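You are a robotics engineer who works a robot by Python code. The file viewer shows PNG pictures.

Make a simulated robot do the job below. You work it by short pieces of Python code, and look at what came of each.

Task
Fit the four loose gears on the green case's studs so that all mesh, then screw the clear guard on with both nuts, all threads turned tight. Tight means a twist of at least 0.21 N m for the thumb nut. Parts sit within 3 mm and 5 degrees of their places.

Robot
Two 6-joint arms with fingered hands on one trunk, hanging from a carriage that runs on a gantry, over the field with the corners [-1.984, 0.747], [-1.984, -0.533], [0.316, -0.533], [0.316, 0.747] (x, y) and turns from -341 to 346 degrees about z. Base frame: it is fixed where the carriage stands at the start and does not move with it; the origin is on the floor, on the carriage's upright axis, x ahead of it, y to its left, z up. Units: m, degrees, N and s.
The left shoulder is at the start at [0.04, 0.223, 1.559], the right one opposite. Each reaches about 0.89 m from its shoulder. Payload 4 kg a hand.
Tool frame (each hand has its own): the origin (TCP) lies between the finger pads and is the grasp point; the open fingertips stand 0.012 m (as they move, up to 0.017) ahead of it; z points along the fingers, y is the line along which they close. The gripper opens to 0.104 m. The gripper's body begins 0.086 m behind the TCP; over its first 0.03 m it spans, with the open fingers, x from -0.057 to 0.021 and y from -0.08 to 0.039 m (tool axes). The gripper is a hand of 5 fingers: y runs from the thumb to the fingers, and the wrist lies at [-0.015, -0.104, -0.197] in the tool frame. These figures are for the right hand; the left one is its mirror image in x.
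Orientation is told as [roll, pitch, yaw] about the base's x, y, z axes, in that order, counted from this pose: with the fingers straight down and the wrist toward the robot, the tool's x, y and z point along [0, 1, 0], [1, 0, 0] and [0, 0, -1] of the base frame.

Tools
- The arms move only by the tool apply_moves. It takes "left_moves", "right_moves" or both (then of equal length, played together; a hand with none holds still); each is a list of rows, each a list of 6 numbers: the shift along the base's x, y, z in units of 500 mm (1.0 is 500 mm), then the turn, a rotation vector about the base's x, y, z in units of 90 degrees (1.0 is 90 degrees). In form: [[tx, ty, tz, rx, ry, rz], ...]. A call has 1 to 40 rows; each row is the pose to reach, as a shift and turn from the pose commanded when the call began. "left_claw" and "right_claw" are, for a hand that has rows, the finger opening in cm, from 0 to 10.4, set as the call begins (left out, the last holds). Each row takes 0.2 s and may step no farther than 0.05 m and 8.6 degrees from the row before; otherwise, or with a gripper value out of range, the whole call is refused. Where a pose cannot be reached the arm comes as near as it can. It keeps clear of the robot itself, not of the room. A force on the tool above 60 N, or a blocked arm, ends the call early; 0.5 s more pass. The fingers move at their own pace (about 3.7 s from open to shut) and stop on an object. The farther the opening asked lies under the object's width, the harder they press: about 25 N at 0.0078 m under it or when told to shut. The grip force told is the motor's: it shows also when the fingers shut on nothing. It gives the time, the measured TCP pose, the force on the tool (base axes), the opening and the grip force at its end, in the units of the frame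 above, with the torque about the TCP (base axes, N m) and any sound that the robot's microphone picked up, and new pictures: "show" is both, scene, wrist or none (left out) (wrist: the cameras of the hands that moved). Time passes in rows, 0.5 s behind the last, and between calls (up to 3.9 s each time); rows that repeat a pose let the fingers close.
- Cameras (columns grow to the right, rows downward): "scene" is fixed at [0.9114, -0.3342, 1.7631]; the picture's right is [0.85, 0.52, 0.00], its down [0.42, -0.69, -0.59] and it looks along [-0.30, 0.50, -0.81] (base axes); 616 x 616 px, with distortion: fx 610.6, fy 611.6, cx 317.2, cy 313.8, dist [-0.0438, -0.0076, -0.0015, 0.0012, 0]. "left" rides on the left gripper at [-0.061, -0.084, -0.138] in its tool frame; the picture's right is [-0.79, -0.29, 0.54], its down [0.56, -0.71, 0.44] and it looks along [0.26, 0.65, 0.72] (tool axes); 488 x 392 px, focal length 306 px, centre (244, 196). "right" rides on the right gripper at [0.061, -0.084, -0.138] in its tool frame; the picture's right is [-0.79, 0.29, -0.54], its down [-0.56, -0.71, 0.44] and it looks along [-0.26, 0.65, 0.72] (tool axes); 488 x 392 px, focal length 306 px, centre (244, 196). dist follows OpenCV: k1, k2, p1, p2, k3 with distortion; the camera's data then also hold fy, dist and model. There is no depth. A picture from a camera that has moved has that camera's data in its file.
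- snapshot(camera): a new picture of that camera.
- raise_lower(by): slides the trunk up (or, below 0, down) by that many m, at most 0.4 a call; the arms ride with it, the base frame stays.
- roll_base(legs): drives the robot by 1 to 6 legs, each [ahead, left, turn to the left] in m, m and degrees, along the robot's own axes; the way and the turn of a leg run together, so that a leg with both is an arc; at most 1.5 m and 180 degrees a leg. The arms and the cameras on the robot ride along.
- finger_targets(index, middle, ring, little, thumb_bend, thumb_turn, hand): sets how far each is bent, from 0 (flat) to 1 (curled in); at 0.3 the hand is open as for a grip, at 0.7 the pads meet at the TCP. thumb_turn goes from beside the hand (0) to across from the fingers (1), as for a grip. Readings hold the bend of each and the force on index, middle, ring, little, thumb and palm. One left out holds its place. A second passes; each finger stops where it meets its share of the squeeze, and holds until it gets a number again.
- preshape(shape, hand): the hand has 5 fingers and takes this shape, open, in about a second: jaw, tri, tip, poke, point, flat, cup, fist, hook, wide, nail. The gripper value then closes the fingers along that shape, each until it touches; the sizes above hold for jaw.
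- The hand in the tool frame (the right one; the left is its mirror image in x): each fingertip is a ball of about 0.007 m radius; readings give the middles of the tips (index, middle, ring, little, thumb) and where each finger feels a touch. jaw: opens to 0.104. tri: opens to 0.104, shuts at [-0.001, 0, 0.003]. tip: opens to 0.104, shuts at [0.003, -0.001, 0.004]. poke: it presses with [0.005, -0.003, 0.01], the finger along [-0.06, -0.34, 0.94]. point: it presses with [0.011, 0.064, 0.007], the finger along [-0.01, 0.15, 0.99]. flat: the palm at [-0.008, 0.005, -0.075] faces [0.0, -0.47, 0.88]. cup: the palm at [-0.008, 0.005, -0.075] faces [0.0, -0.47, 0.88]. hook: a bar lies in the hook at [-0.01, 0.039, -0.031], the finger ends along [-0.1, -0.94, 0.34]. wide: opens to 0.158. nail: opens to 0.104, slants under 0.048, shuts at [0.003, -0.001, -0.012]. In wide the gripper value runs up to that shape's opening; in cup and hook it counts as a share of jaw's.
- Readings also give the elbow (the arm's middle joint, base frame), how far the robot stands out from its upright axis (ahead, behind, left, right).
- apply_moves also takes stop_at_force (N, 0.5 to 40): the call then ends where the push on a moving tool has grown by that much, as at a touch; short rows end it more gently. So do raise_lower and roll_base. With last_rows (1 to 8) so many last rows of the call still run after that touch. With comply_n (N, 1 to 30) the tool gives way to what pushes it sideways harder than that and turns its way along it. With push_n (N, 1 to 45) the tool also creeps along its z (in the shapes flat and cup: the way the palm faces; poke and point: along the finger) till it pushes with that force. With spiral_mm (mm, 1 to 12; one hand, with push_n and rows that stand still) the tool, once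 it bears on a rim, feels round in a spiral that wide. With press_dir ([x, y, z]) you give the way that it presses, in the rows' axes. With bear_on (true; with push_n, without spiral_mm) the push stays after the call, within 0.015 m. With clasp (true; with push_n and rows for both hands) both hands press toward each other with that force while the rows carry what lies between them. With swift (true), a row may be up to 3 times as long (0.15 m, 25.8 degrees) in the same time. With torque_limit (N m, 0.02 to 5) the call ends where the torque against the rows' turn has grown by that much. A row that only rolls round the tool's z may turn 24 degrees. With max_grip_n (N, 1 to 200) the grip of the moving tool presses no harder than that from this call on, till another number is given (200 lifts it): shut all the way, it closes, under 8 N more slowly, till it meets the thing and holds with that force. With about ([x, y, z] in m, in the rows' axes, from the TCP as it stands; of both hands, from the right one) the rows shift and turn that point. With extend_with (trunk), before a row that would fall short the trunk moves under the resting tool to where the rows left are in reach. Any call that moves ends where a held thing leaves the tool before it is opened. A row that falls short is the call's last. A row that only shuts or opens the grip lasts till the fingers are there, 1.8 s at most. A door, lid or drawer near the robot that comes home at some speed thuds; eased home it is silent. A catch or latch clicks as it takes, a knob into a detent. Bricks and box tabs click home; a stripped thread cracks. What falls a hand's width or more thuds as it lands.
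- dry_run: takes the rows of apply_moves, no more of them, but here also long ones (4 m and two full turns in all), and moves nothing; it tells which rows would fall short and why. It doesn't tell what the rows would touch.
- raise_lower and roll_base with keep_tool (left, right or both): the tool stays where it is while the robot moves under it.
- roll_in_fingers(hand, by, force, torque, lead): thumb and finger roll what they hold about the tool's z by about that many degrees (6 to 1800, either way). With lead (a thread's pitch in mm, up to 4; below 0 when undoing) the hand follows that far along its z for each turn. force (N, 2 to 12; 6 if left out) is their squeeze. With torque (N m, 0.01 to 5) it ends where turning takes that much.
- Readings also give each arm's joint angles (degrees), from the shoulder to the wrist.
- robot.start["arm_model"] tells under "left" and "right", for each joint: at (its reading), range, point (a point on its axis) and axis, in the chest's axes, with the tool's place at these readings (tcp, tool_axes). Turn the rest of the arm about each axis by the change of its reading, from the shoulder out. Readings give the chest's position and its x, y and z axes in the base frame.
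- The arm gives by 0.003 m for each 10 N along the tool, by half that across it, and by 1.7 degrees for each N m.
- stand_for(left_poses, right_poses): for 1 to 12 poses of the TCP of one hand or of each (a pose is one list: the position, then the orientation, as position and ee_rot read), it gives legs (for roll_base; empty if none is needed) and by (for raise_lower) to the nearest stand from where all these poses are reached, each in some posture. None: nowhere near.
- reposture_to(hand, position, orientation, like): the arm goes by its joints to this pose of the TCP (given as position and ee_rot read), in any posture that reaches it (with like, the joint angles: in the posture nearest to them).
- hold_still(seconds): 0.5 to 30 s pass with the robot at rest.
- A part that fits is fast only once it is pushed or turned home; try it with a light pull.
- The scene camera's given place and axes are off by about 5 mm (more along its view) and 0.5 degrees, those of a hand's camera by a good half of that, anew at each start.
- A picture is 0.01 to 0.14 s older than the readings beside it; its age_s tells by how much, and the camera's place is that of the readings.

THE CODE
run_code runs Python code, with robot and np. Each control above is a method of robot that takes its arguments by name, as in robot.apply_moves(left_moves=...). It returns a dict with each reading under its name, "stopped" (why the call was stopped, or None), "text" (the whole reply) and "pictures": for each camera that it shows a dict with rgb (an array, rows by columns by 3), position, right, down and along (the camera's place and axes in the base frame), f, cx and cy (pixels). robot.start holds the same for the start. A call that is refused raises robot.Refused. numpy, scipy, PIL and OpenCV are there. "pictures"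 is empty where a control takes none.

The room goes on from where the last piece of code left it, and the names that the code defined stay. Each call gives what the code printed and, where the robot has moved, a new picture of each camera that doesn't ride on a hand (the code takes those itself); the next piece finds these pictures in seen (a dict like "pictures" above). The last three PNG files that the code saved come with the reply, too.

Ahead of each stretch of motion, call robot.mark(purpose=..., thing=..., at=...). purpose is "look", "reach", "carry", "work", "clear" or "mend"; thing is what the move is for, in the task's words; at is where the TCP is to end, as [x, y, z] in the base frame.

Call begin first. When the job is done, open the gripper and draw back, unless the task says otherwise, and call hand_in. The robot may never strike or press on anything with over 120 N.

Request:
begin()

```text
The code runs in /workdir/runs/start0.
time: 0.0
left_position: [0.5126, 0.3536, 1.1891]
left_ee_rot: [0.0, -0.1, 0.0]
left_ft_force: [0.2, -0.8, -0.1]
left_ft_torque: [0.02, 0.01, -0.04]
left_opening: 0.1036
left_grip_force: 0.1
left_shape: jaw
left_bend: [0.3, 0.3, 0.3, 0.3, 0.3, 0.98]
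left_finger forces: [0.0, 0.1, 0.0, 0.1, 0.0, 0.0]
left_fingertips: [[-0.011, 0.0581, 0.0026], [0.0104, 0.059, 0.0038], [0.031, 0.0582, 0.0002], [0.0549, 0.0545, -0.0179], [-0.0008, -0.0588, 0.0013]]
left_joint angles: [9.6, 19.6, 0.0, 113.1, 17.4, -84.6, 7.6]
left_elbow: [0.1251, 0.3401, 1.2452]
right_position: [0.6117, -0.118, 0.98]
right_ee_rot: [0.1, 0.0, 0.1]
right_ft_force: [-0.2, 1.0, -0.9]
right_ft_torque: [0.02, 0.01, -0.01]
right_opening: 0.1035
right_grip_force: 0.0
right_shape: jaw
right_bend: [0.3, 0.3, 0.3, 0.3, 0.3, 0.98]
right_finger forces: [0.0, 0.1, 0.0, 0.1, 0.0, 0.0]
right_fingertips: [[0.0109, 0.0581, 0.0035], [-0.0107, 0.0596, 0.004], [-0.0311, 0.0586, 0.0006], [-0.0551, 0.0546, -0.0179], [0.0002, -0.059, 0.0017]]
right_joint angles: [24.9, -15.4, 0.0, 49.9, -23.9, -39.9, 15.5]
right_elbow: [0.2047, -0.1293, 1.2722]
trunk travel left (down, up): [-0.732, 0.068]
robot x, y, heading: [-0.0004, 0.0013, 0.1]
stands out: [0.687, 0.094, 0.416, 0.291]
chest position: [-0.0004, 0.0009, 1.56]
chest axes: [[1.0, 0.0, 0.0], [0.0, 1.0, 0.0], [0.0, 0.0, 1.0]]
at 0 s; pictures: scene
```

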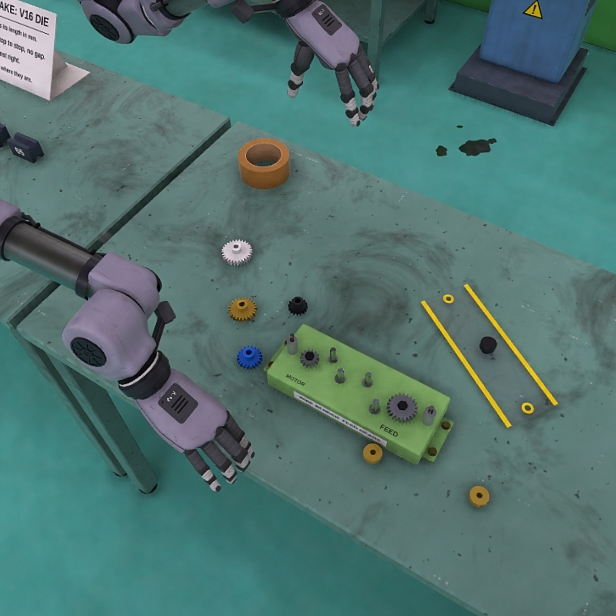

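```python
from PIL import Image
import cv2
print(robot.start.keys())
print(robot.start['arm_model'])
s=robot.snapshot(camera='scene')
print(s['text'])
P=s['pictures']['scene']
print({k:v for k,v in P.items() if k!='rgb'})
def crop(rgb,box,scale,name):
    im=Image.fromarray(rgb).crop(box)
    im=im.resize((int(im.width*scale),int(im.height*scale)),Image.BICUBIC)
    im.save(name)
crop(P['rgb'],(200,220,580,530),3,'a.png')
l=robot.snapshot(camera='left')['pictures']['left']
r=robot.snapshot(camera='right')['pictures']['right']
crop(l['rgb'],(0,0,488,392),2,'l.png')
crop(r['rgb'],(0,0,488,392),2,'r.png')
print({k:v for k,v in l.items() if k!='rgb'})
print({k:v for k,v in r.items() if k!='rgb'})
```

```text
dict_keys(['stopped', 'text', 'time', 'left_position', 'left_ee_rot', 'left_ft_force', 'left_ft_torque', 'left_opening', 'left_grip_force', 'left_shape', 'left_bend', 'left_finger forces', 'left_fingertips', 'left_joint angles', 'left_elbow', 'right_position', 'right_ee_rot', 'right_ft_force', 'right_ft_torque', 'right_opening', 'right_grip_force', 'right_shape', 'right_bend', 'right_finger forces', 'right_fingertips', 'right_joint angles', 'right_elbow', 'trunk travel left (down, up)', 'robot x, y, heading', 'stands out', 'chest position', 'chest axes', 'pictures', 'arm_model'])
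{'left': {'at': [9.63, 19.57, 0.0, 113.13, 17.37, -84.61, 7.59], 'range': [[-66.0, 170.0], [-23.0, 147.0], [0.0, 0.0], [2.0, 144.0], [-164.0, 164.0], [-115.0, 115.0], [-172.0, 172.0]], 'point': [[0.04, 0.1523, 0.0], [0.04, 0.223, 0.0], [0.0563, 0.2576, -0.0959], [0.1241, 0.3382, -0.3146], [0.2237, 0.3346, -0.2872], [0.4077, 0.3689, -0.1732], [0.4408, 0.369, -0.2171]], 'axis': [[0.0, -1.0, 0.0], [0.9859, 0.0, 0.1674], [0.0, 0.0, 0.0], [0.056, -0.9423, -0.3302], [-0.8447, 0.1316, -0.5189], [-0.1054, -0.9912, -0.0798], [-0.6018, -0.0003, 0.7987]], 'slides': [False, False, False, False, False, False, False], 'tcp': [0.5121, 0.354, -0.3705], 'tool_axes': [[-0.0001, 1.0, 0.0003], [1.0, 0.0001, 0.0], [0.0, 0.0003, -1.0]]}, 'right': {'at': [24.87, -15.41, 0.0, 49.92, -23.9, -39.86, 15.47], 'range': [[-66.0, 170.0], [-23.0, 147.0], [0.0, 0.0], [2.0, 144.0], [-164.0, 164.0], [-115.0, 115.0], [-172.0, 172.0]], 'point': [[0.04, -0.1524, 0.0], [0.04, -0.223, 0.0], [0.0819, -0.1955, -0.0903], [0.207, -0.1315, -0.2882], [0.2931, -0.1084, -0.3405], [0.5071, -0.1328, -0.3812], [0.5402, -0.1328, -0.4251]], 'axis': [[0.0, -1.0, 0.0], [-0.9072, 0.0, -0.4206], [0.0, 0.0, 0.0], [0.1118, -0.964, -0.2411], [0.9552, 0.1711, -0.2413], [0.2132, -0.9637, 0.1604], [0.6018, 0.0002, -0.7986]], 'slides': [False, False, False, False, False, False, False], 'tcp': [0.6115, -0.1178, -0.5784], 'tool_axes': [[-0.0002, 1.0, 0.0001], [1.0, 0.0002, 0.0], [0.0, 0.0001, -1.0]]}}
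taken
{'position': array([ 0.9114, -0.3342,  1.7631]), 'right': array([0.8542, 0.52  , 0.    ]), 'down': array([ 0.4215, -0.6924, -0.5855]), 'along': array([-0.3045,  0.5001, -0.8107]), 'f': 610.6, 'cx': 317.2, 'cy': 313.8, 'fy': 611.6, 'dist': array([-0.0438, -0.0076, -0.0015,  0.0012,  0.    ]), 'model': 'radial', 'age_s': 0.117}
{'position': array([0.4267, 0.2939, 1.328 ]), 'right': array([-0.2887, -0.7883, -0.5434]), 'down': array([-0.7046,  0.5592, -0.4368]), 'along': array([ 0.6482,  0.2567, -0.717 ]), 'f': 306.3, 'cx': 244.0, 'cy': 196.0, 'age_s': 0.132}
{'position': array([ 0.5269, -0.0557,  1.1195]), 'right': array([ 0.2881, -0.7889,  0.5429]), 'down': array([-0.7054, -0.5582, -0.4367]), 'along': array([ 0.6476, -0.2572, -0.7173]), 'f': 306.3, 'cx': 244.0, 'cy': 196.0, 'age_s': 0.125}
at 0 s; pictures: a.png, l.png, r.png
```

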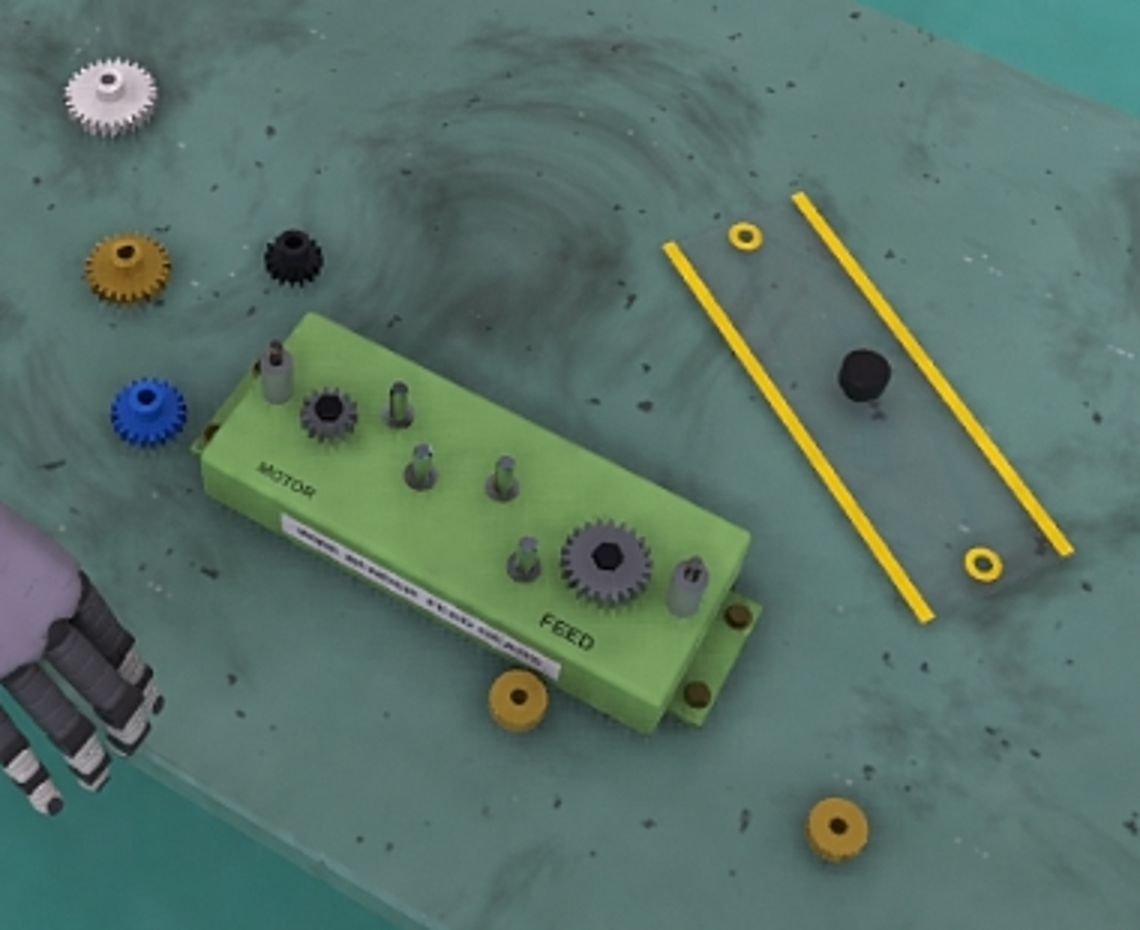

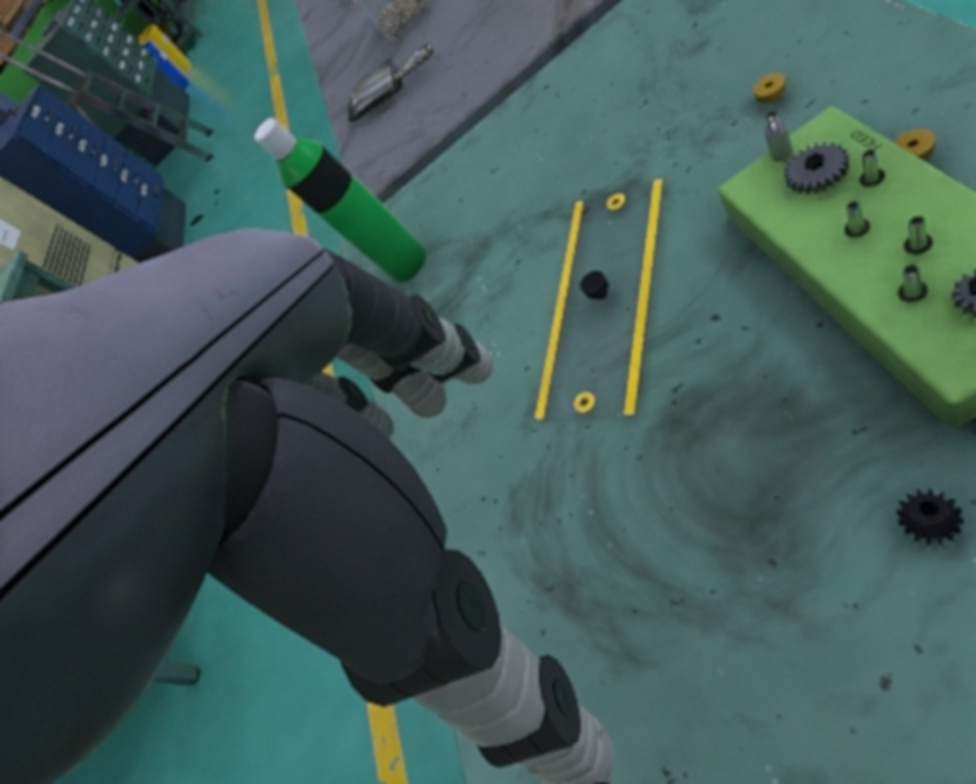

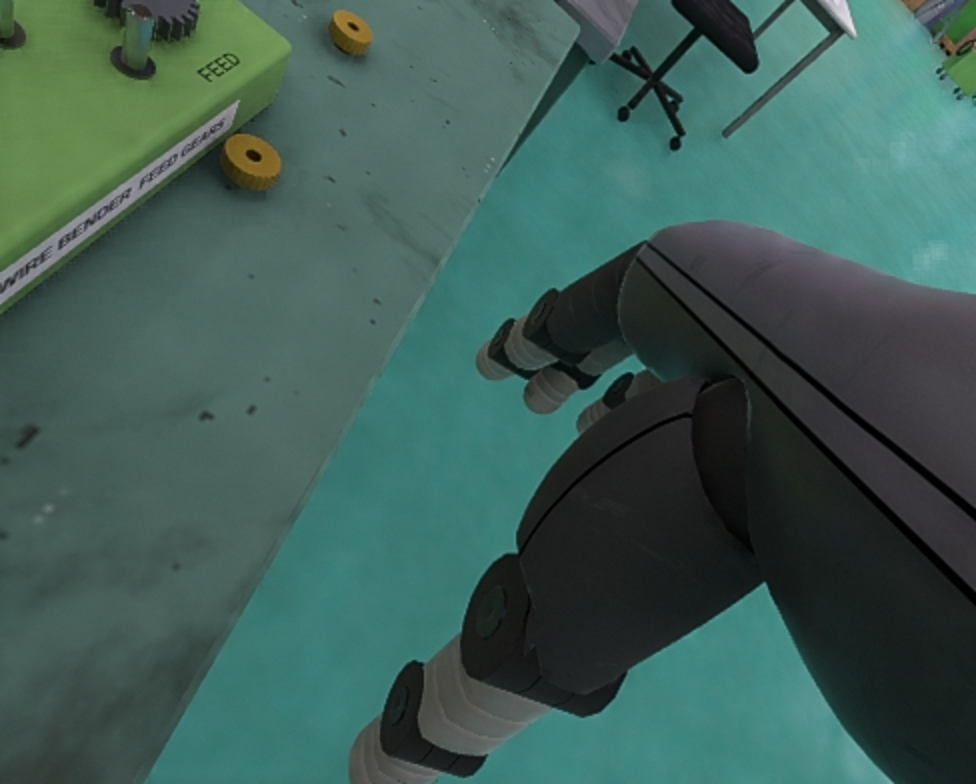

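```python
def avg(cam,n=6):
    ps=[robot.snapshot(camera=cam)['pictures'][cam] for _ in range(n)]
    p=dict(ps[-1]); p['rgbf']=np.mean([q['rgb'].astype(float) for q in ps],0); p['rgb']=p['rgbf'].round().astype(np.uint8)
    return p
def Kd(p):
    K=np.array([[p['f'],0,p['cx']],[0,p.get('fy',p['f']),p['cy']],[0,0,1.]])
    return K,np.array(p.get('dist',np.zeros(5)),float)
def Rm(p):
    R=np.array([p['right'],p['down'],p['along']],float)
    u,_,vt=np.linalg.svd(R); return u@vt
def ray(p,uv):
    K,d=Kd(p)
    n=cv2.undistortPoints(np.array([[uv]],float),K,d)[0,0]
    v=Rm(p).T@np.array([n[0],n[1],1]); return np.array(p['position'],float),v/np.linalg.norm(v)
def proj(p,X):
    K,d=Kd(p); X=np.atleast_2d(np.array(X,float))
    Xc=(X-p['position'])@Rm(p).T
    return cv2.projectPoints(Xc,np.zeros(3),np.zeros(3),K,d)[0][:,0]
def onz(p,uv,z):
    o,v=ray(p,uv); return o+v*(z-o[2])/v[2]
def tri(obs):
    A=np.zeros((3,3));b=np.zeros(3)
    rs=[ray(p,uv) for p,uv in obs]
    for o,v in rs:
        M=np.eye(3)-np.outer(v,v);A+=M;b+=M@o
    X=np.linalg.solve(A,b)
    return X,[round(float(np.linalg.norm(np.cross(X-o,v)))*1000,1) for o,v in rs]
from PIL import ImageDraw
def zoom(p,box,scale,name=None,grid=10,pts=None,gamma=1.0):
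    rgb=p['rgb'] if isinstance(p,dict) else p
    if gamma!=1: rgb=(255*(rgb/255.)**gamma).astype(np.uint8)
    im=Image.fromarray(rgb).crop(box)
    im=im.resize((int(im.width*scale),int(im.height*scale)),Image.BICUBIC)
    d=ImageDraw.Draw(im)
    if grid:
        for x in range(-(-box[0]//grid)*grid,box[2],grid):
            X=(x-box[0]+.5)*scale; d.line([(X,0),(X,7)],fill=(255,255,0)); d.text((X+2,7),str(x),fill=(255,255,0))
        for y in range(-(-box[1]//grid)*grid,box[3],grid):
            Y=(y-box[1]+.5)*scale; d.line([(0,Y),(7,Y)],fill=(255,255,0)); d.text((8,Y-4),str(y),fill=(255,255,0))
    if pts is not None:
        for u,v in pts:
            X=(u-box[0]+.5)*scale;Y=(v-box[1]+.5)*scale
            d.ellipse([X-1.2,Y-1.2,X+1.2,Y+1.2],fill=(255,0,0))
    if name: im.save(name)
    return im
S0=avg('scene',10);L0=avg('left',10);R0=avg('right',10)
zoom(S0,(260,315,460,475),6,'a.png')
zoom(S0,(210,230,320,380),8,'b.png',gamma=.7)
zoom(L0,(348,20,488,180),7,'c.png')
```

```text
at 0 s; pictures: a.png, b.png, c.png
```

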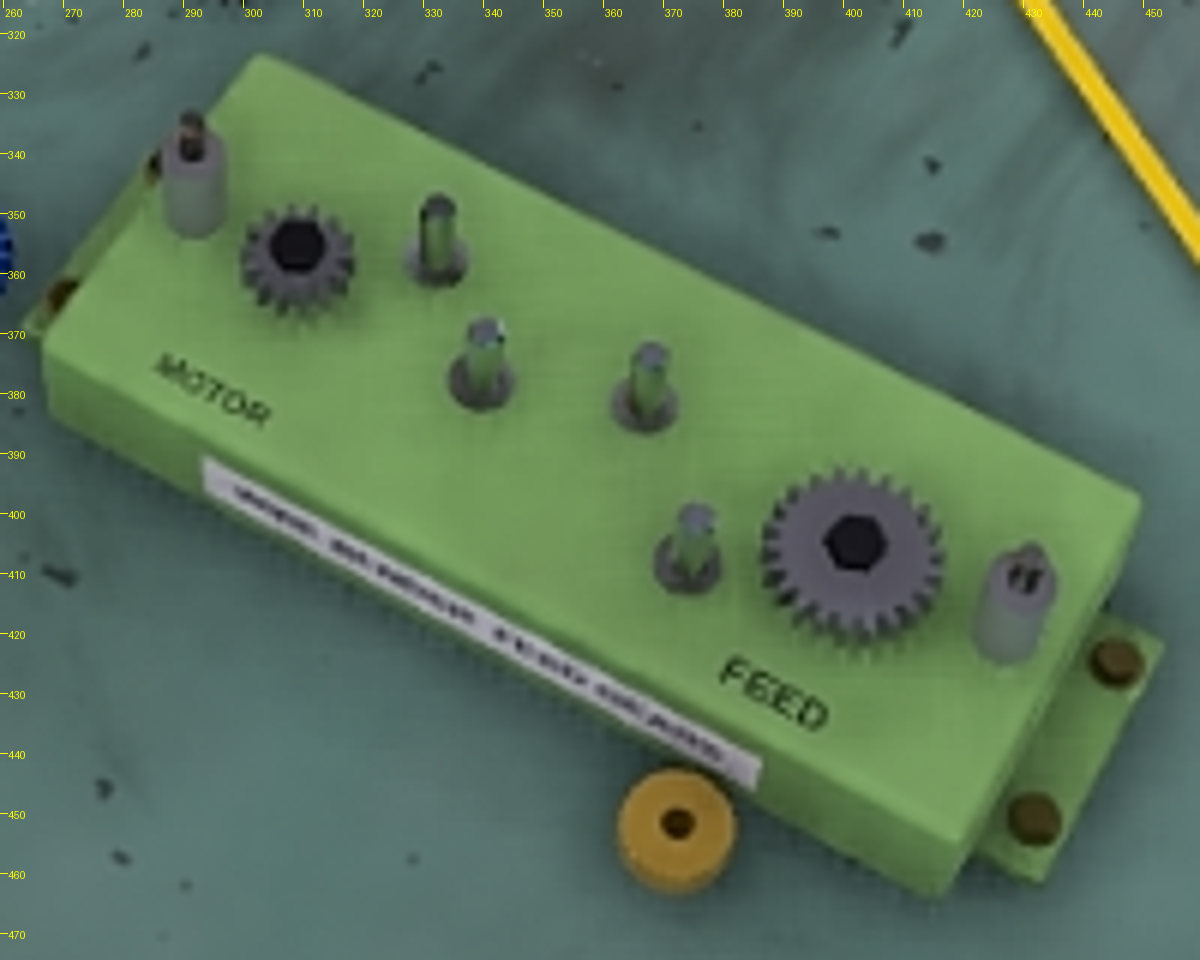

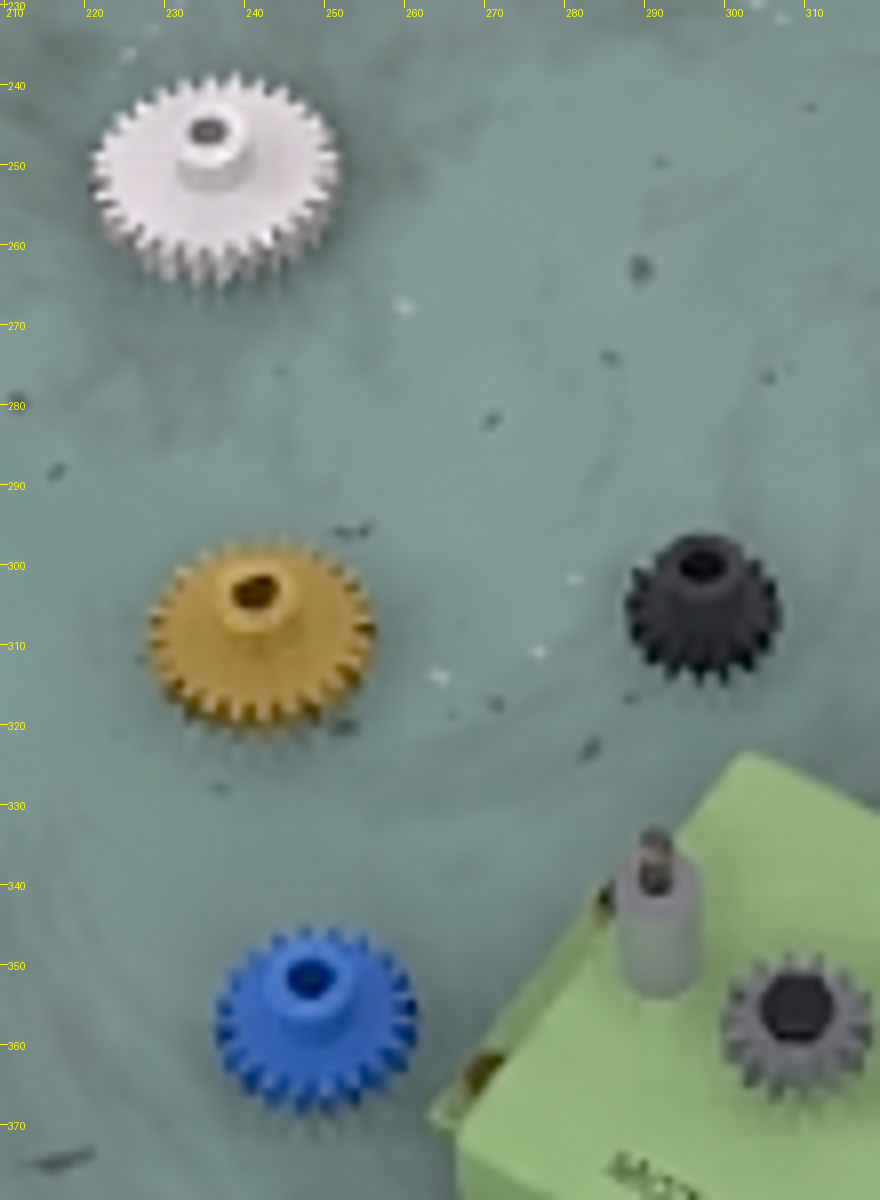

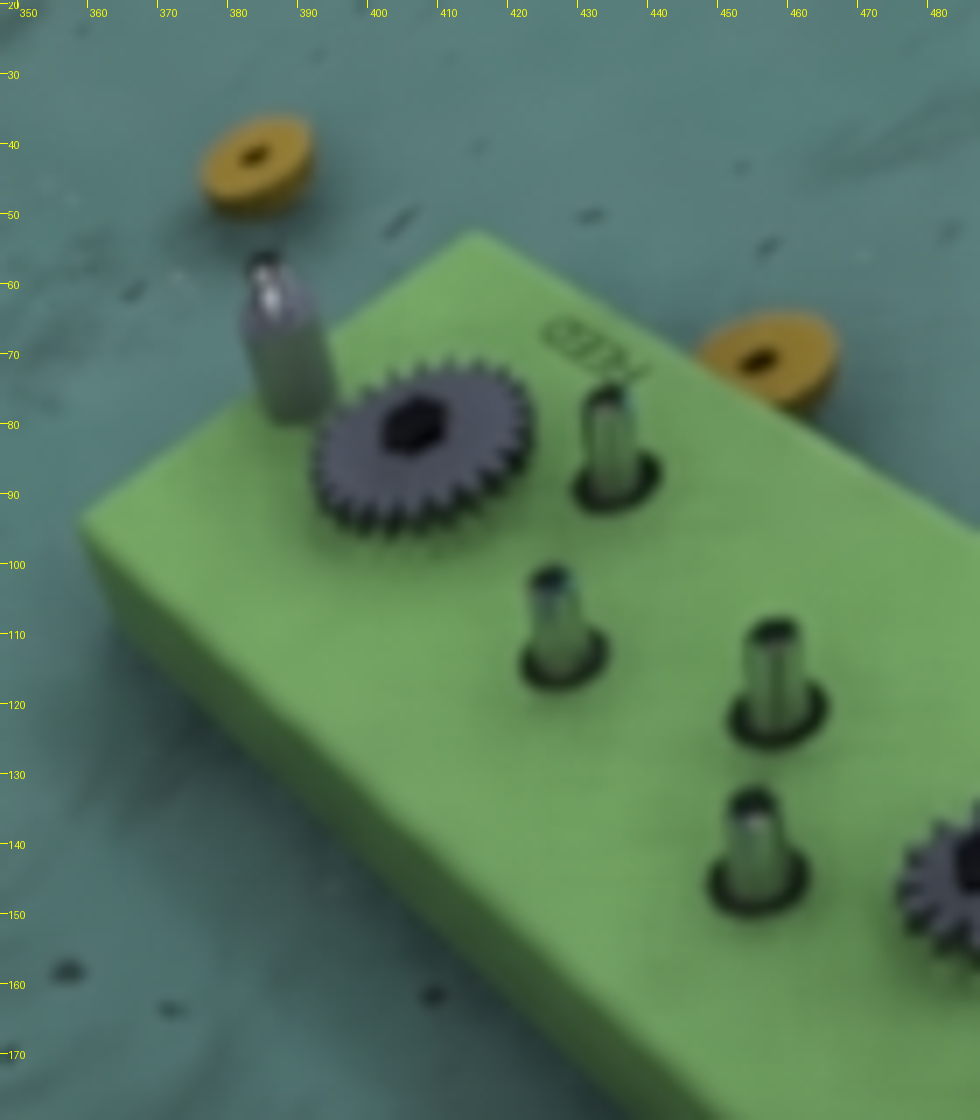

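```python
zoom(R0,(0,0,200,130),6,'a.png',gamma=.8)
zoom(L0,(250,80,350,220),8,'b.png')
zoom(S0,(410,270,570,520),5,'c.png')
def uz(box,scale,X,Y): return (box[0]+X/scale-.5, box[1]+Y/scale-.5)
sa=lambda X,Y: uz((260,315),6,X,Y)
lc=lambda X,Y: uz((348,20),7,X,Y)
pairs={'s1top':(sa(439,208),lc(752,800)),'s2top':(sa(485,331),lc(773,631)),'s3top':(sa(651,356),lc(549,578)),'s4top':(sa(697,517),lc(606,396)),
's1b':(sa(437,261),lc(758,880)),'s2b':(sa(481,381),lc(777,713)),'s3b':(sa(645,405),lc(564,657)),'s4b':(sa(688,566),lc(617,481)),
'feed':(sa(856,541),lc(413,421)),'nutA':(sa(678,823),lc(759,361)),'c1':(sa(1143,497),lc(78,520)),'c2':(sa(957,845),lc(476,228))}
for k,(a,b) in pairs.items():
    X,e=tri([(S0,a),(L0,b)]);print(k,X.round(4),e)
```

```text
s1top [0.6588 0.134  0.9314] [2.9, 2.9]
s2top [0.6881 0.1078 0.9303] [2.7, 2.7]
s3top [0.7289 0.1241 0.93  ] [2.6, 2.6]
s4top [0.7612 0.0887 0.9292] [2.3, 2.3]
s1b [0.659  0.1339 0.9046] [3.0, 3.0]
s2b [0.6882 0.1076 0.9045] [3.0, 3.0]
s3b [0.729  0.124  0.9042] [2.5, 2.5]
s4b [0.7613 0.0884 0.9028] [2.6, 2.6]
feed [0.7974 0.1098 0.9178] [2.3, 2.3]
nutA [0.7893 0.036  0.8744] [2.7, 2.7]
c1 [0.8535 0.169  0.9005] [1.2, 1.2]
c2 [0.8549 0.057  0.8985] [2.4, 2.4]
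at 0 s; pictures: a.png, b.png, c.png
```

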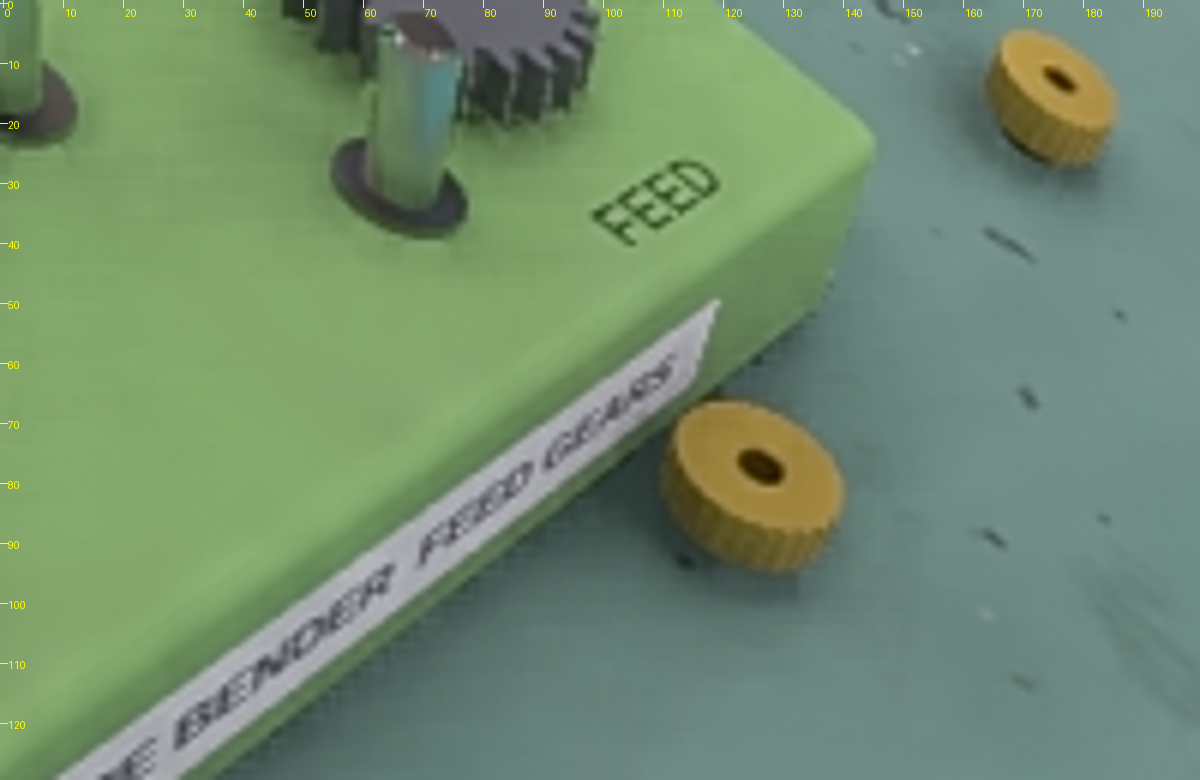

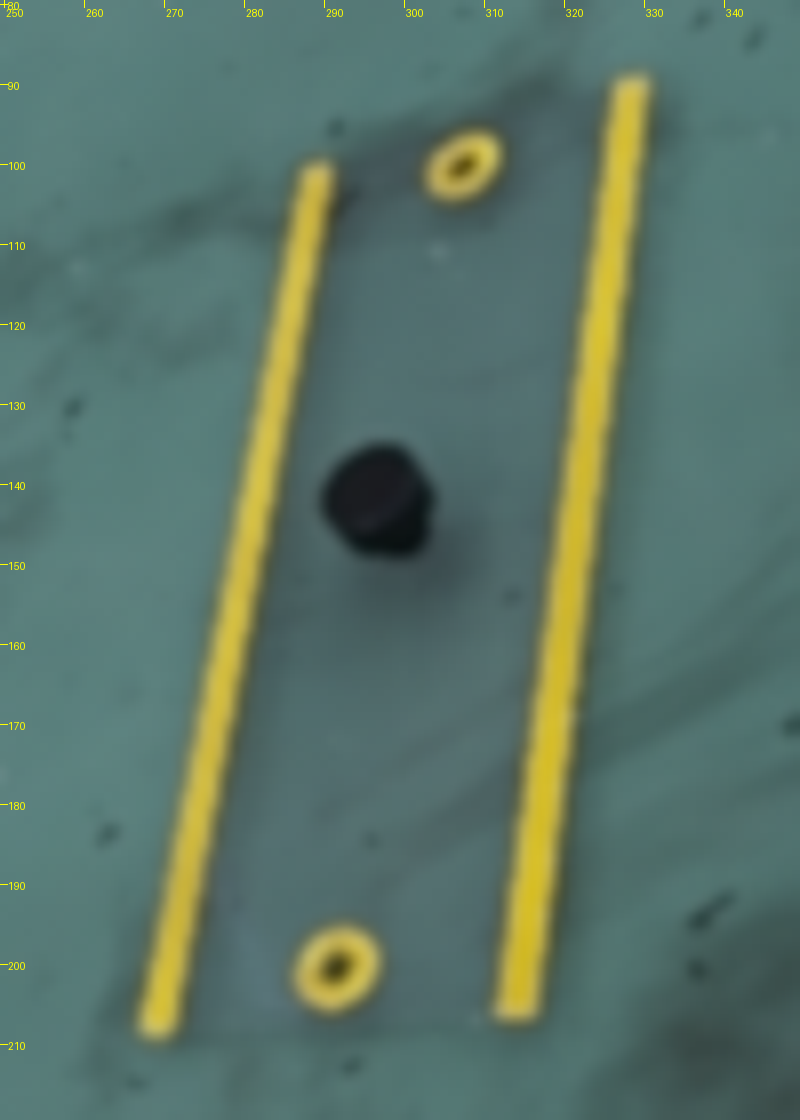

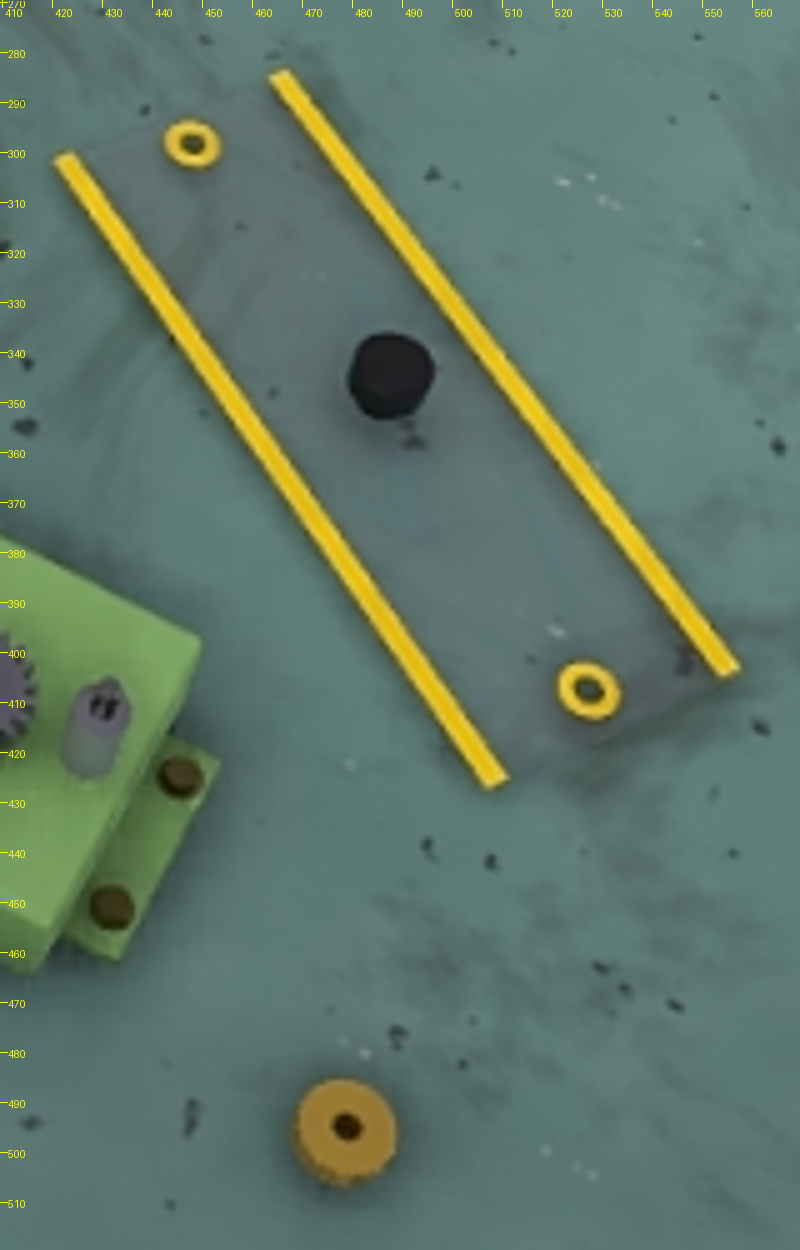

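```python
def ortho(p,z,xr,yr,res=0.001):
    xs=np.arange(xr[0],xr[1],res);ys=np.arange(yr[1],yr[0],-res)
    X,Y=np.meshgrid(xs,ys);Pn=np.stack([X.ravel(),Y.ravel(),np.full(X.size,z)],1)
    K,d=Kd(p);Xc=(Pn-p['position'])@Rm(p).T
    x=Xc[:,0]/Xc[:,2];y=Xc[:,1]/Xc[:,2];r2=x*x+y*y;k=1+d[0]*r2+d[1]*r2*r2
    xd=x*k+2*d[2]*x*y+d[3]*(r2+2*x*x);yd=y*k+d[2]*(r2+2*y*y)+2*d[3]*x*y
    u=(K[0,0]*xd+K[0,2]).reshape(X.shape).astype(np.float32);v=(K[1,1]*yd+K[1,2]).reshape(X.shape).astype(np.float32)
    u[(Xc[:,2]<=0).reshape(X.shape)]=-10
    return cv2.remap(p['rgb'],u,v,cv2.INTER_CUBIC)
ra=lambda X,Y: uz((0,0),6,X,Y)
lb=lambda X,Y: uz((250,80),8,X,Y)
sc=lambda X,Y: uz((410,270),5,X,Y)
print(tri([(S0,sc(192,144)),(L0,lb(337,968))]))
print(tri([(S0,sc(589,690)),(L0,lb(463,166))]))
print(tri([(S0,sc(25,427)),(L0,lc(68,972))]))
print(tri([(S0,sc(347,1127)),(L0,lc(255,156)),(R0,ra(1061,79))]))
print(tri([(S0,sa(678,823)),(L0,lc(759,361)),(R0,ra(761,467))]))
for p,n in((S0,'a'),(L0,'b'),(R0,'c')):
    o=ortho(p,0.856,(0.35,1.15),(-0.1,0.5),0.0007)
    Image.fromarray(np.clip(o*1.4,0,255).astype(np.uint8)).save(n+'.png')
```

```text
(array([0.7632824 , 0.37414368, 0.86832375]), [1.0, 1.0])
(array([0.96790747, 0.23889852, 0.86356875]), [0.9, 0.9])
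(array([0.76413792, 0.23672184, 0.86136796]), [2.0, 2.0])
(array([0.95788704, 0.0556193 , 0.87247851]), [2.2, 3.2, 3.6])
(array([0.7903157 , 0.03362146, 0.87331218]), [3.1, 4.0, 4.0])
at 0 s; pictures: a.png, b.png, c.png
```

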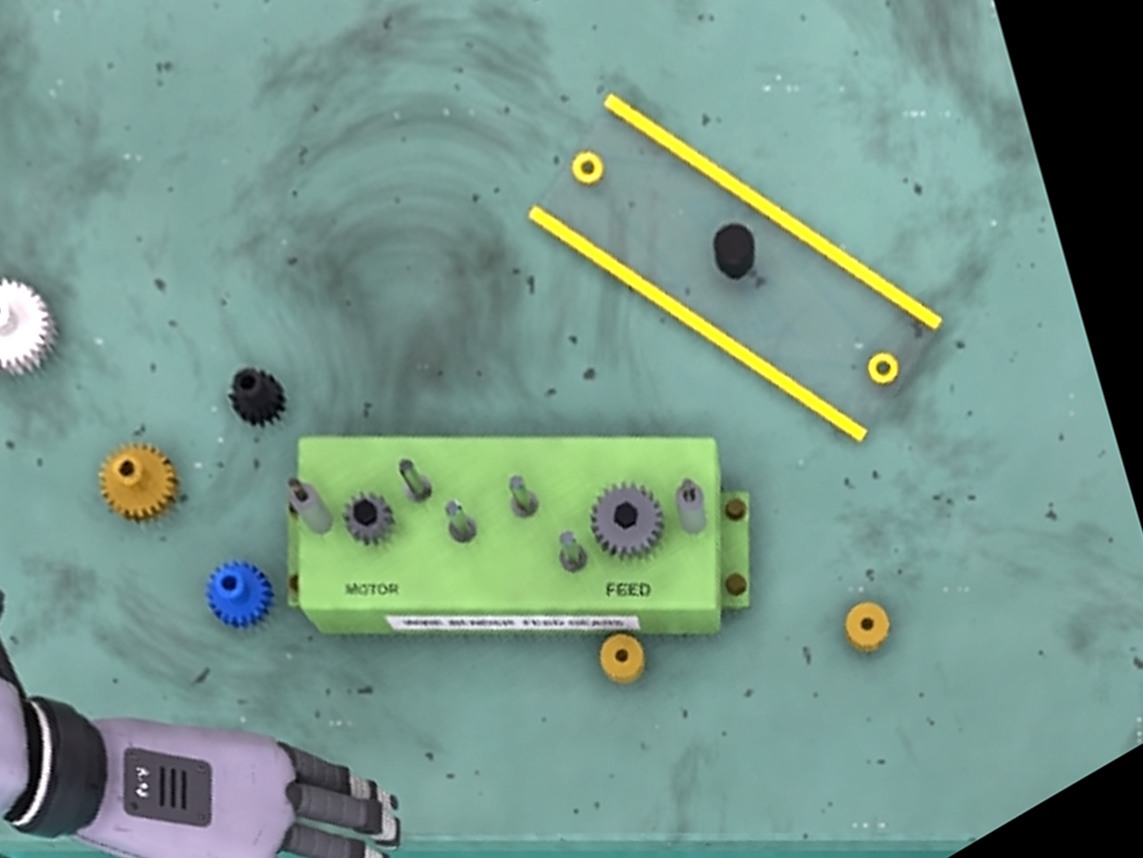

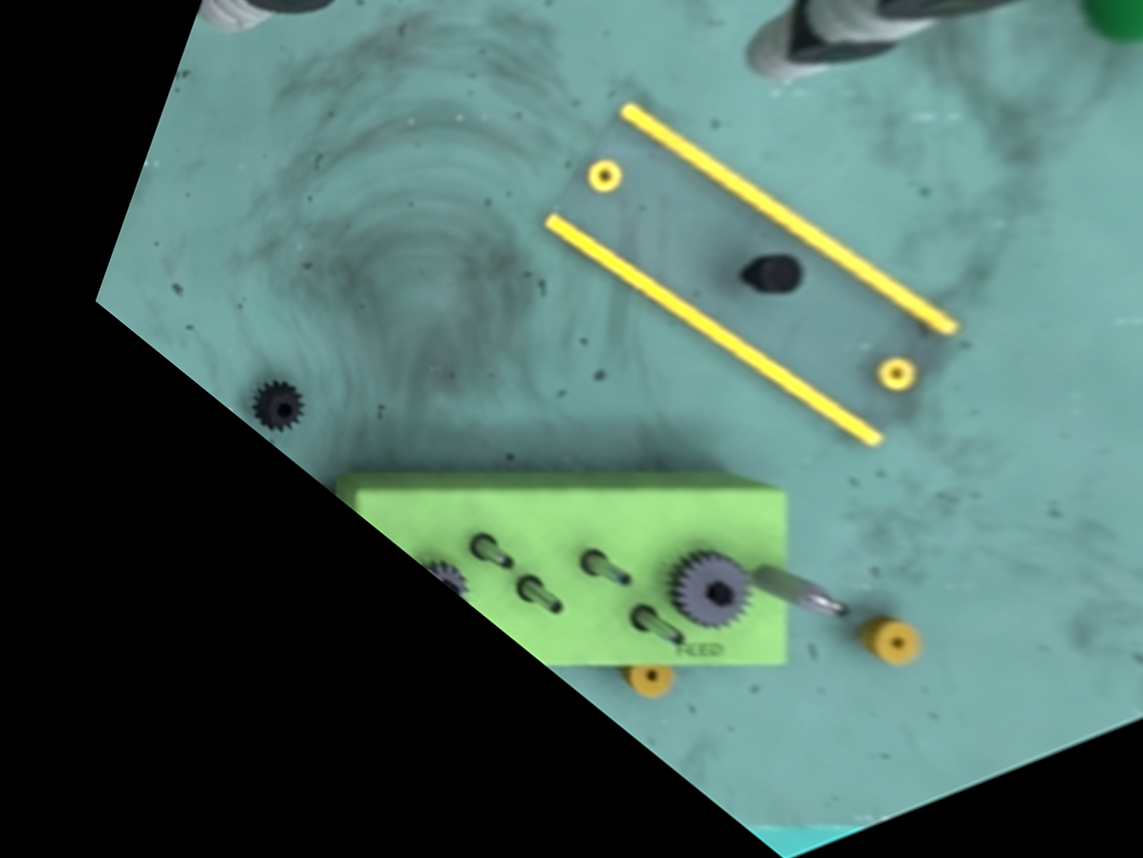

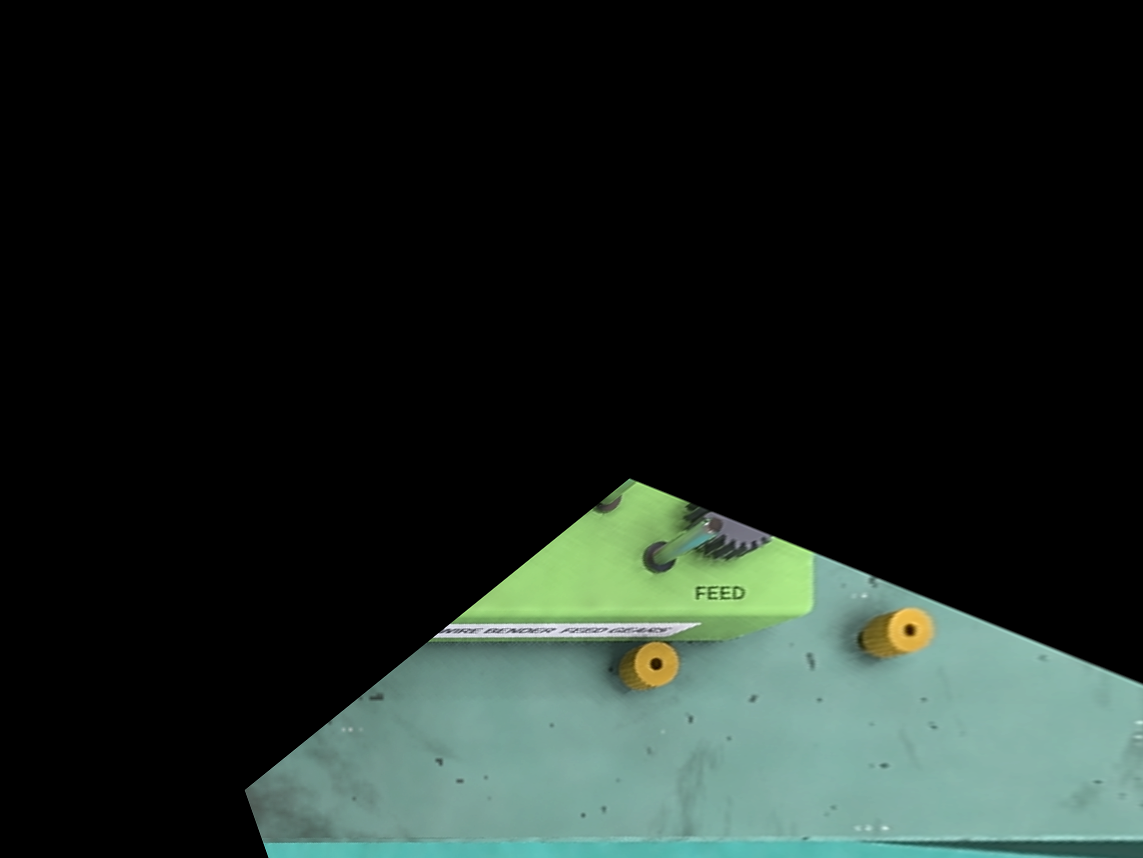

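```python
from scipy.spatial.transform import Rotation as Rot
from scipy.optimize import least_squares
from scipy import ndimage as ndi
def fproj(p,X):
    X=np.atleast_2d(X);K,d=Kd(p);R=p['R'] if 'R' in p else Rm(p)
    Xc=(X-p['position'])@R.T
    x=Xc[:,0]/Xc[:,2];y=Xc[:,1]/Xc[:,2];r2=x*x+y*y;k=1+d[0]*r2+d[1]*r2*r2
    xd=x*k+2*d[2]*x*y+d[3]*(r2+2*x*x);yd=y*k+d[2]*(r2+2*y*y)+2*d[3]*x*y
    return np.stack([K[0,0]*xd+K[0,2],K[1,1]*yd+K[1,2]],1)
def corr(p,o):
    q=dict(p);R=p['R'] if 'R' in p else Rm(p)
    q['position']=np.array(p['position'])+R.T@o[:3]
    R2=Rot.from_rotvec(o[3:6]).as_matrix().T@R
    q['R']=R2;q['right'],q['down'],q['along']=R2
    return q
def tablemask(p):
    f=cv2.GaussianBlur(p['rgbf'].astype(np.float32),(0,0),1.0)
    r,g,b=f[...,0],f[...,1],f[...,2]
    m=(r/g>0.6)&(r/g<0.88)&(b/g>0.82)&(b/g<1.06)
    m=ndi.binary_opening(m,iterations=1)
    holes,n=ndi.label(~m);sz=ndi.sum(~m,holes,range(1,n+1))
    for i,s_ in enumerate(sz):
        if s_<25:m[holes==i+1]=True
    return m
g=S0['rgbf'].mean(2)
dog=np.abs(ndi.gaussian_filter(g,0.9)-ndi.gaussian_filter(g,2.5))
tm=ndi.binary_erosion(tablemask(S0),iterations=6)
pk=(dog==ndi.maximum_filter(dog,7))&(dog>3.5)&tm
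vv,uu=np.nonzero(pk)
SP=[]
for u,v in zip(uu,vv):
    X=onz(S0,(u,v),0.858)
    if 0.2<X[0]<1.2 and -0.075<X[1]<0.55: SP.append((float(u),float(v)))
SP=np.array(SP);print(len(SP))
def patch(p,C,h,res,key='gray'):
    a=np.arange(-h,h+1)*res;X,Y=np.meshgrid(a+C[0],a+C[1])
    uv=fproj(p,np.stack([X.ravel(),Y.ravel(),np.full(X.size,C[2])],1)).astype(np.float32)
    u=uv[:,0].reshape(X.shape);v=uv[:,1].reshape(X.shape)
    return cv2.remap(p[key],u,v,cv2.INTER_CUBIC if key=='gray' else cv2.INTER_NEAREST)
def prep(p):
    p['gray']=p['rgbf'].mean(2).astype(np.float32);p['tm']=tablemask(p).astype(np.float32);p['R']=Rm(p);return p
for p in(S0,L0,R0):prep(p)
def match(pc,Sc,zt,search=0.012,thr=0.8):
    out={};res=0.0005;h=16;s_=int(search/res)
    for i,uv in enumerate(SP):
        C=onz(Sc,uv,zt)
        if (C-pc['position'])@pc['along']<0.05: continue
        w=fproj(pc,C)[0]
        if not(3<w[0]<pc['rgb'].shape[1]-3 and 3<w[1]<pc['rgb'].shape[0]-3):continue
        T=patch(Sc,C,h,res);I=patch(pc,C,h+s_,res)
        T=cv2.GaussianBlur(T,(0,0),1.0);I=cv2.GaussianBlur(I,(0,0),1.6)
        m=cv2.matchTemplate(I,T,cv2.TM_CCOEFF_NORMED)
        j,k=np.unravel_index(m.argmax(),m.shape)
        if m[j,k]<thr or j in(0,2*s_) or k in(0,2*s_):continue
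        dy=.5*(m[j-1,k]-m[j+1,k])/(m[j-1,k]-2*m[j,k]+m[j+1,k]);dx=.5*(m[j,k-1]-m[j,k+1])/(m[j,k-1]-2*m[j,k]+m[j,k+1])
        C2=C+np.array([k+dx-s_,j+dy-s_,0])*res
        if patch(pc,C2,h,res,'tm').mean()<0.93:continue
        out[i]=fproj(pc,C2)[0]
    return out
mL=match(L0,S0,0.859);mR=match(R0,S0,0.857);print(len(mL),len(mR))
views=[dict(p=L0,cam='left',m=mL,named={}),dict(p=R0,cam='right',m=mR,named={})]
Snamed={k:a for k,(a,b) in pairs.items() if k[0]!='c'}
views[0]['named']={k:b for k,(a,b) in pairs.items() if k[0]!='c'}
Snamed.update(nutB=sc(347,1127),g1=sc(192,144),g2=sc(589,690))
views[0]['named'].update(nutB=lc(255,156),g1=lb(337,968),g2=lb(463,166))
views[1]['named']=dict(nutB=ra(1061,79),nutA=ra(761,467),s4b=ra(399,188),s4top=ra(421,33))
CAL=dict(scene=np.zeros(6),left=np.zeros(6),right=np.zeros(6),zt=0.858)
def rays(p,uv):
    K,d=Kd(p);n=cv2.undistortPoints(np.array(uv,float).reshape(-1,1,2),K,d)[:,0]
    return np.c_[n,np.ones(len(n))]
SPn=rays(S0,SP)
def BA(verbose=True):
    names=sorted({k for v in views for k in v['named']}|set(Snamed))
    names=[k for k in names if sum(k in v['named'] for v in views)+(k in Snamed)>=2]
    X0=[tri([(v['p'],v['named'][k]) for v in views if k in v['named']]+([(S0,Snamed[k])] if k in Snamed else []))[0] for k in names]
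    nv=len(views)
    x0=np.r_[CAL['scene'],CAL['left'],CAL['right'],CAL['zt'],np.zeros(6*nv),np.ravel(X0)]
    def f(x,rep=False):
        Sc=corr(S0,x[:6]);zt=x[18];d=SPn@Sc['R'];W=Sc['position']+d*((zt-Sc['position'][2])/d[:,2])[:,None]
        N=dict(zip(names,x[19+6*nv:].reshape(-1,3)))
        r=[x[:6]/np.r_[.004,.004,.007,[np.radians(.4)]*3],x[6:12]/np.r_[.002,.002,.003,[np.radians(.25)]*3],x[12:18]/np.r_[.002,.002,.003,[np.radians(.25)]*3]]
        for k in names:
            if k in Snamed:r.append((fproj(Sc,N[k])[0]-Snamed[k])/.4)
        for j,v in enumerate(views):
            e=x[19+6*j:25+6*j];r.append(e/np.r_[[.0004]*3,[np.radians(.08)]*3])
            pc=corr(corr(v['p'],x[6:12] if v['cam']=='left' else x[12:18]),e)
            ids=list(v['m'])
            if ids:
                dist=np.linalg.norm(W[ids]-pc['position'],axis=1);sg=np.hypot(.25,.0003*306/dist)
                rr=(fproj(pc,W[ids])-np.array([v['m'][i] for i in ids]))/sg[:,None]
                n_=np.linalg.norm(rr,axis=1,keepdims=True)+1e-9
                r.append((rr*np.sqrt(4*np.log1p(n_**2/4))/n_).ravel())
            ee={}
            for k in v['named']:
                if k in N: ee[k]=fproj(pc,N[k])[0]-v['named'][k]; r.append(ee[k]/.5)
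            if rep:
                v['pc']=pc
                if verbose:print(j,v['cam'],len(ids),'med',np.median(n_).round(2) if ids else None,'pose',(e[:3]*1000).round(1),np.degrees(e[3:]).round(2),{k:round(float(np.linalg.norm(q)),1) for k,q in ee.items()})
        if rep:return Sc,N
        return np.concatenate(r)
    s=least_squares(f,x0,x_scale=1e-3)
    x=s.x;CAL.update(scene=x[:6],left=x[6:12],right=x[12:18],zt=x[18])
    Sc,N=f(x,True);cov=np.sqrt(np.diag(np.linalg.inv(s.jac.T@s.jac)))
    if verbose:
        for i,k in enumerate(('scene','left','right')):print(k,(CAL[k][:3]*1000).round(1),np.degrees(CAL[k][3:]).round(2),'+-',(cov[6*i:6*i+3]*1000).round(1))
        print('zt',x[18].round(4),cov[18].round(4))
        for i,k in enumerate(names):print(k,N[k].round(4),(cov[19+6*nv+3*i:22+6*nv+3*i]*1000).round(1))
    return Sc,N
Sc,N=BA()
```

```text
334
176 26
0 left 176 med 0.54 pose [ 0.  0. -0.] [ 0.02  0.01 -0.02] {'s1top': 0.0, 's2top': 0.1, 's3top': 0.2, 's4top': 0.2, 's1b': 0.0, 's2b': 0.1, 's3b': 0.0, 's4b': 0.1, 'feed': 0.2, 'nutA': 0.1, 'nutB': 0.1, 'g1': 0.1, 'g2': 0.1}
1 right 26 med 0.19 pose [ 0.  -0.1 -0. ] [-0.01 -0.    0.01] {'nutB': 0.1, 'nutA': 0.2, 's4b': 0.2, 's4top': 0.1}
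scene [0.8 2.8 2.3] [-0.34  0.29 -0.13] +- [2.2 2.1 4.5]
left [ 0.7  1.  -1.7] [ 0.15  0.1  -0.16] +- [1.7 1.6 2. ]
right [ 0.3 -1.3 -0.2] [-0.11 -0.01  0.06] +- [1.5 1.6 2.1]
zt 0.8528 0.0029
feed [0.8043 0.1057 0.9127] [2.5 1.7 2.7]
g1 [0.7711 0.3743 0.8579] [2.5 2.3 3.1]
g2 [0.9763 0.2362 0.8581] [3.3 2.1 3.1]
nutA [0.7959 0.0313 0.8696] [2.4 1.7 2.9]
nutB [0.9642 0.0532 0.8698] [3.2 1.9 2.9]
s1b [0.665  0.1302 0.8973] [2.  1.5 2.8]
s1top [0.6649 0.1302 0.9245] [2.  1.5 2.7]
s2b [0.6945 0.1036 0.898 ] [2.1 1.6 2.8]
s2top [0.6944 0.1037 0.9242] [2.  1.6 2.7]
s3b [0.7356 0.12   0.898 ] [2.2 1.6 2.8]
s3top [0.7355 0.1201 0.9241] [2.2 1.6 2.7]
s4b [0.7679 0.0844 0.8977] [2.3 1.6 2.7]
s4top [0.7677 0.0846 0.9243] [2.3 1.6 2.6]
at 0 s; pictures: none, as the robot has not moved
```

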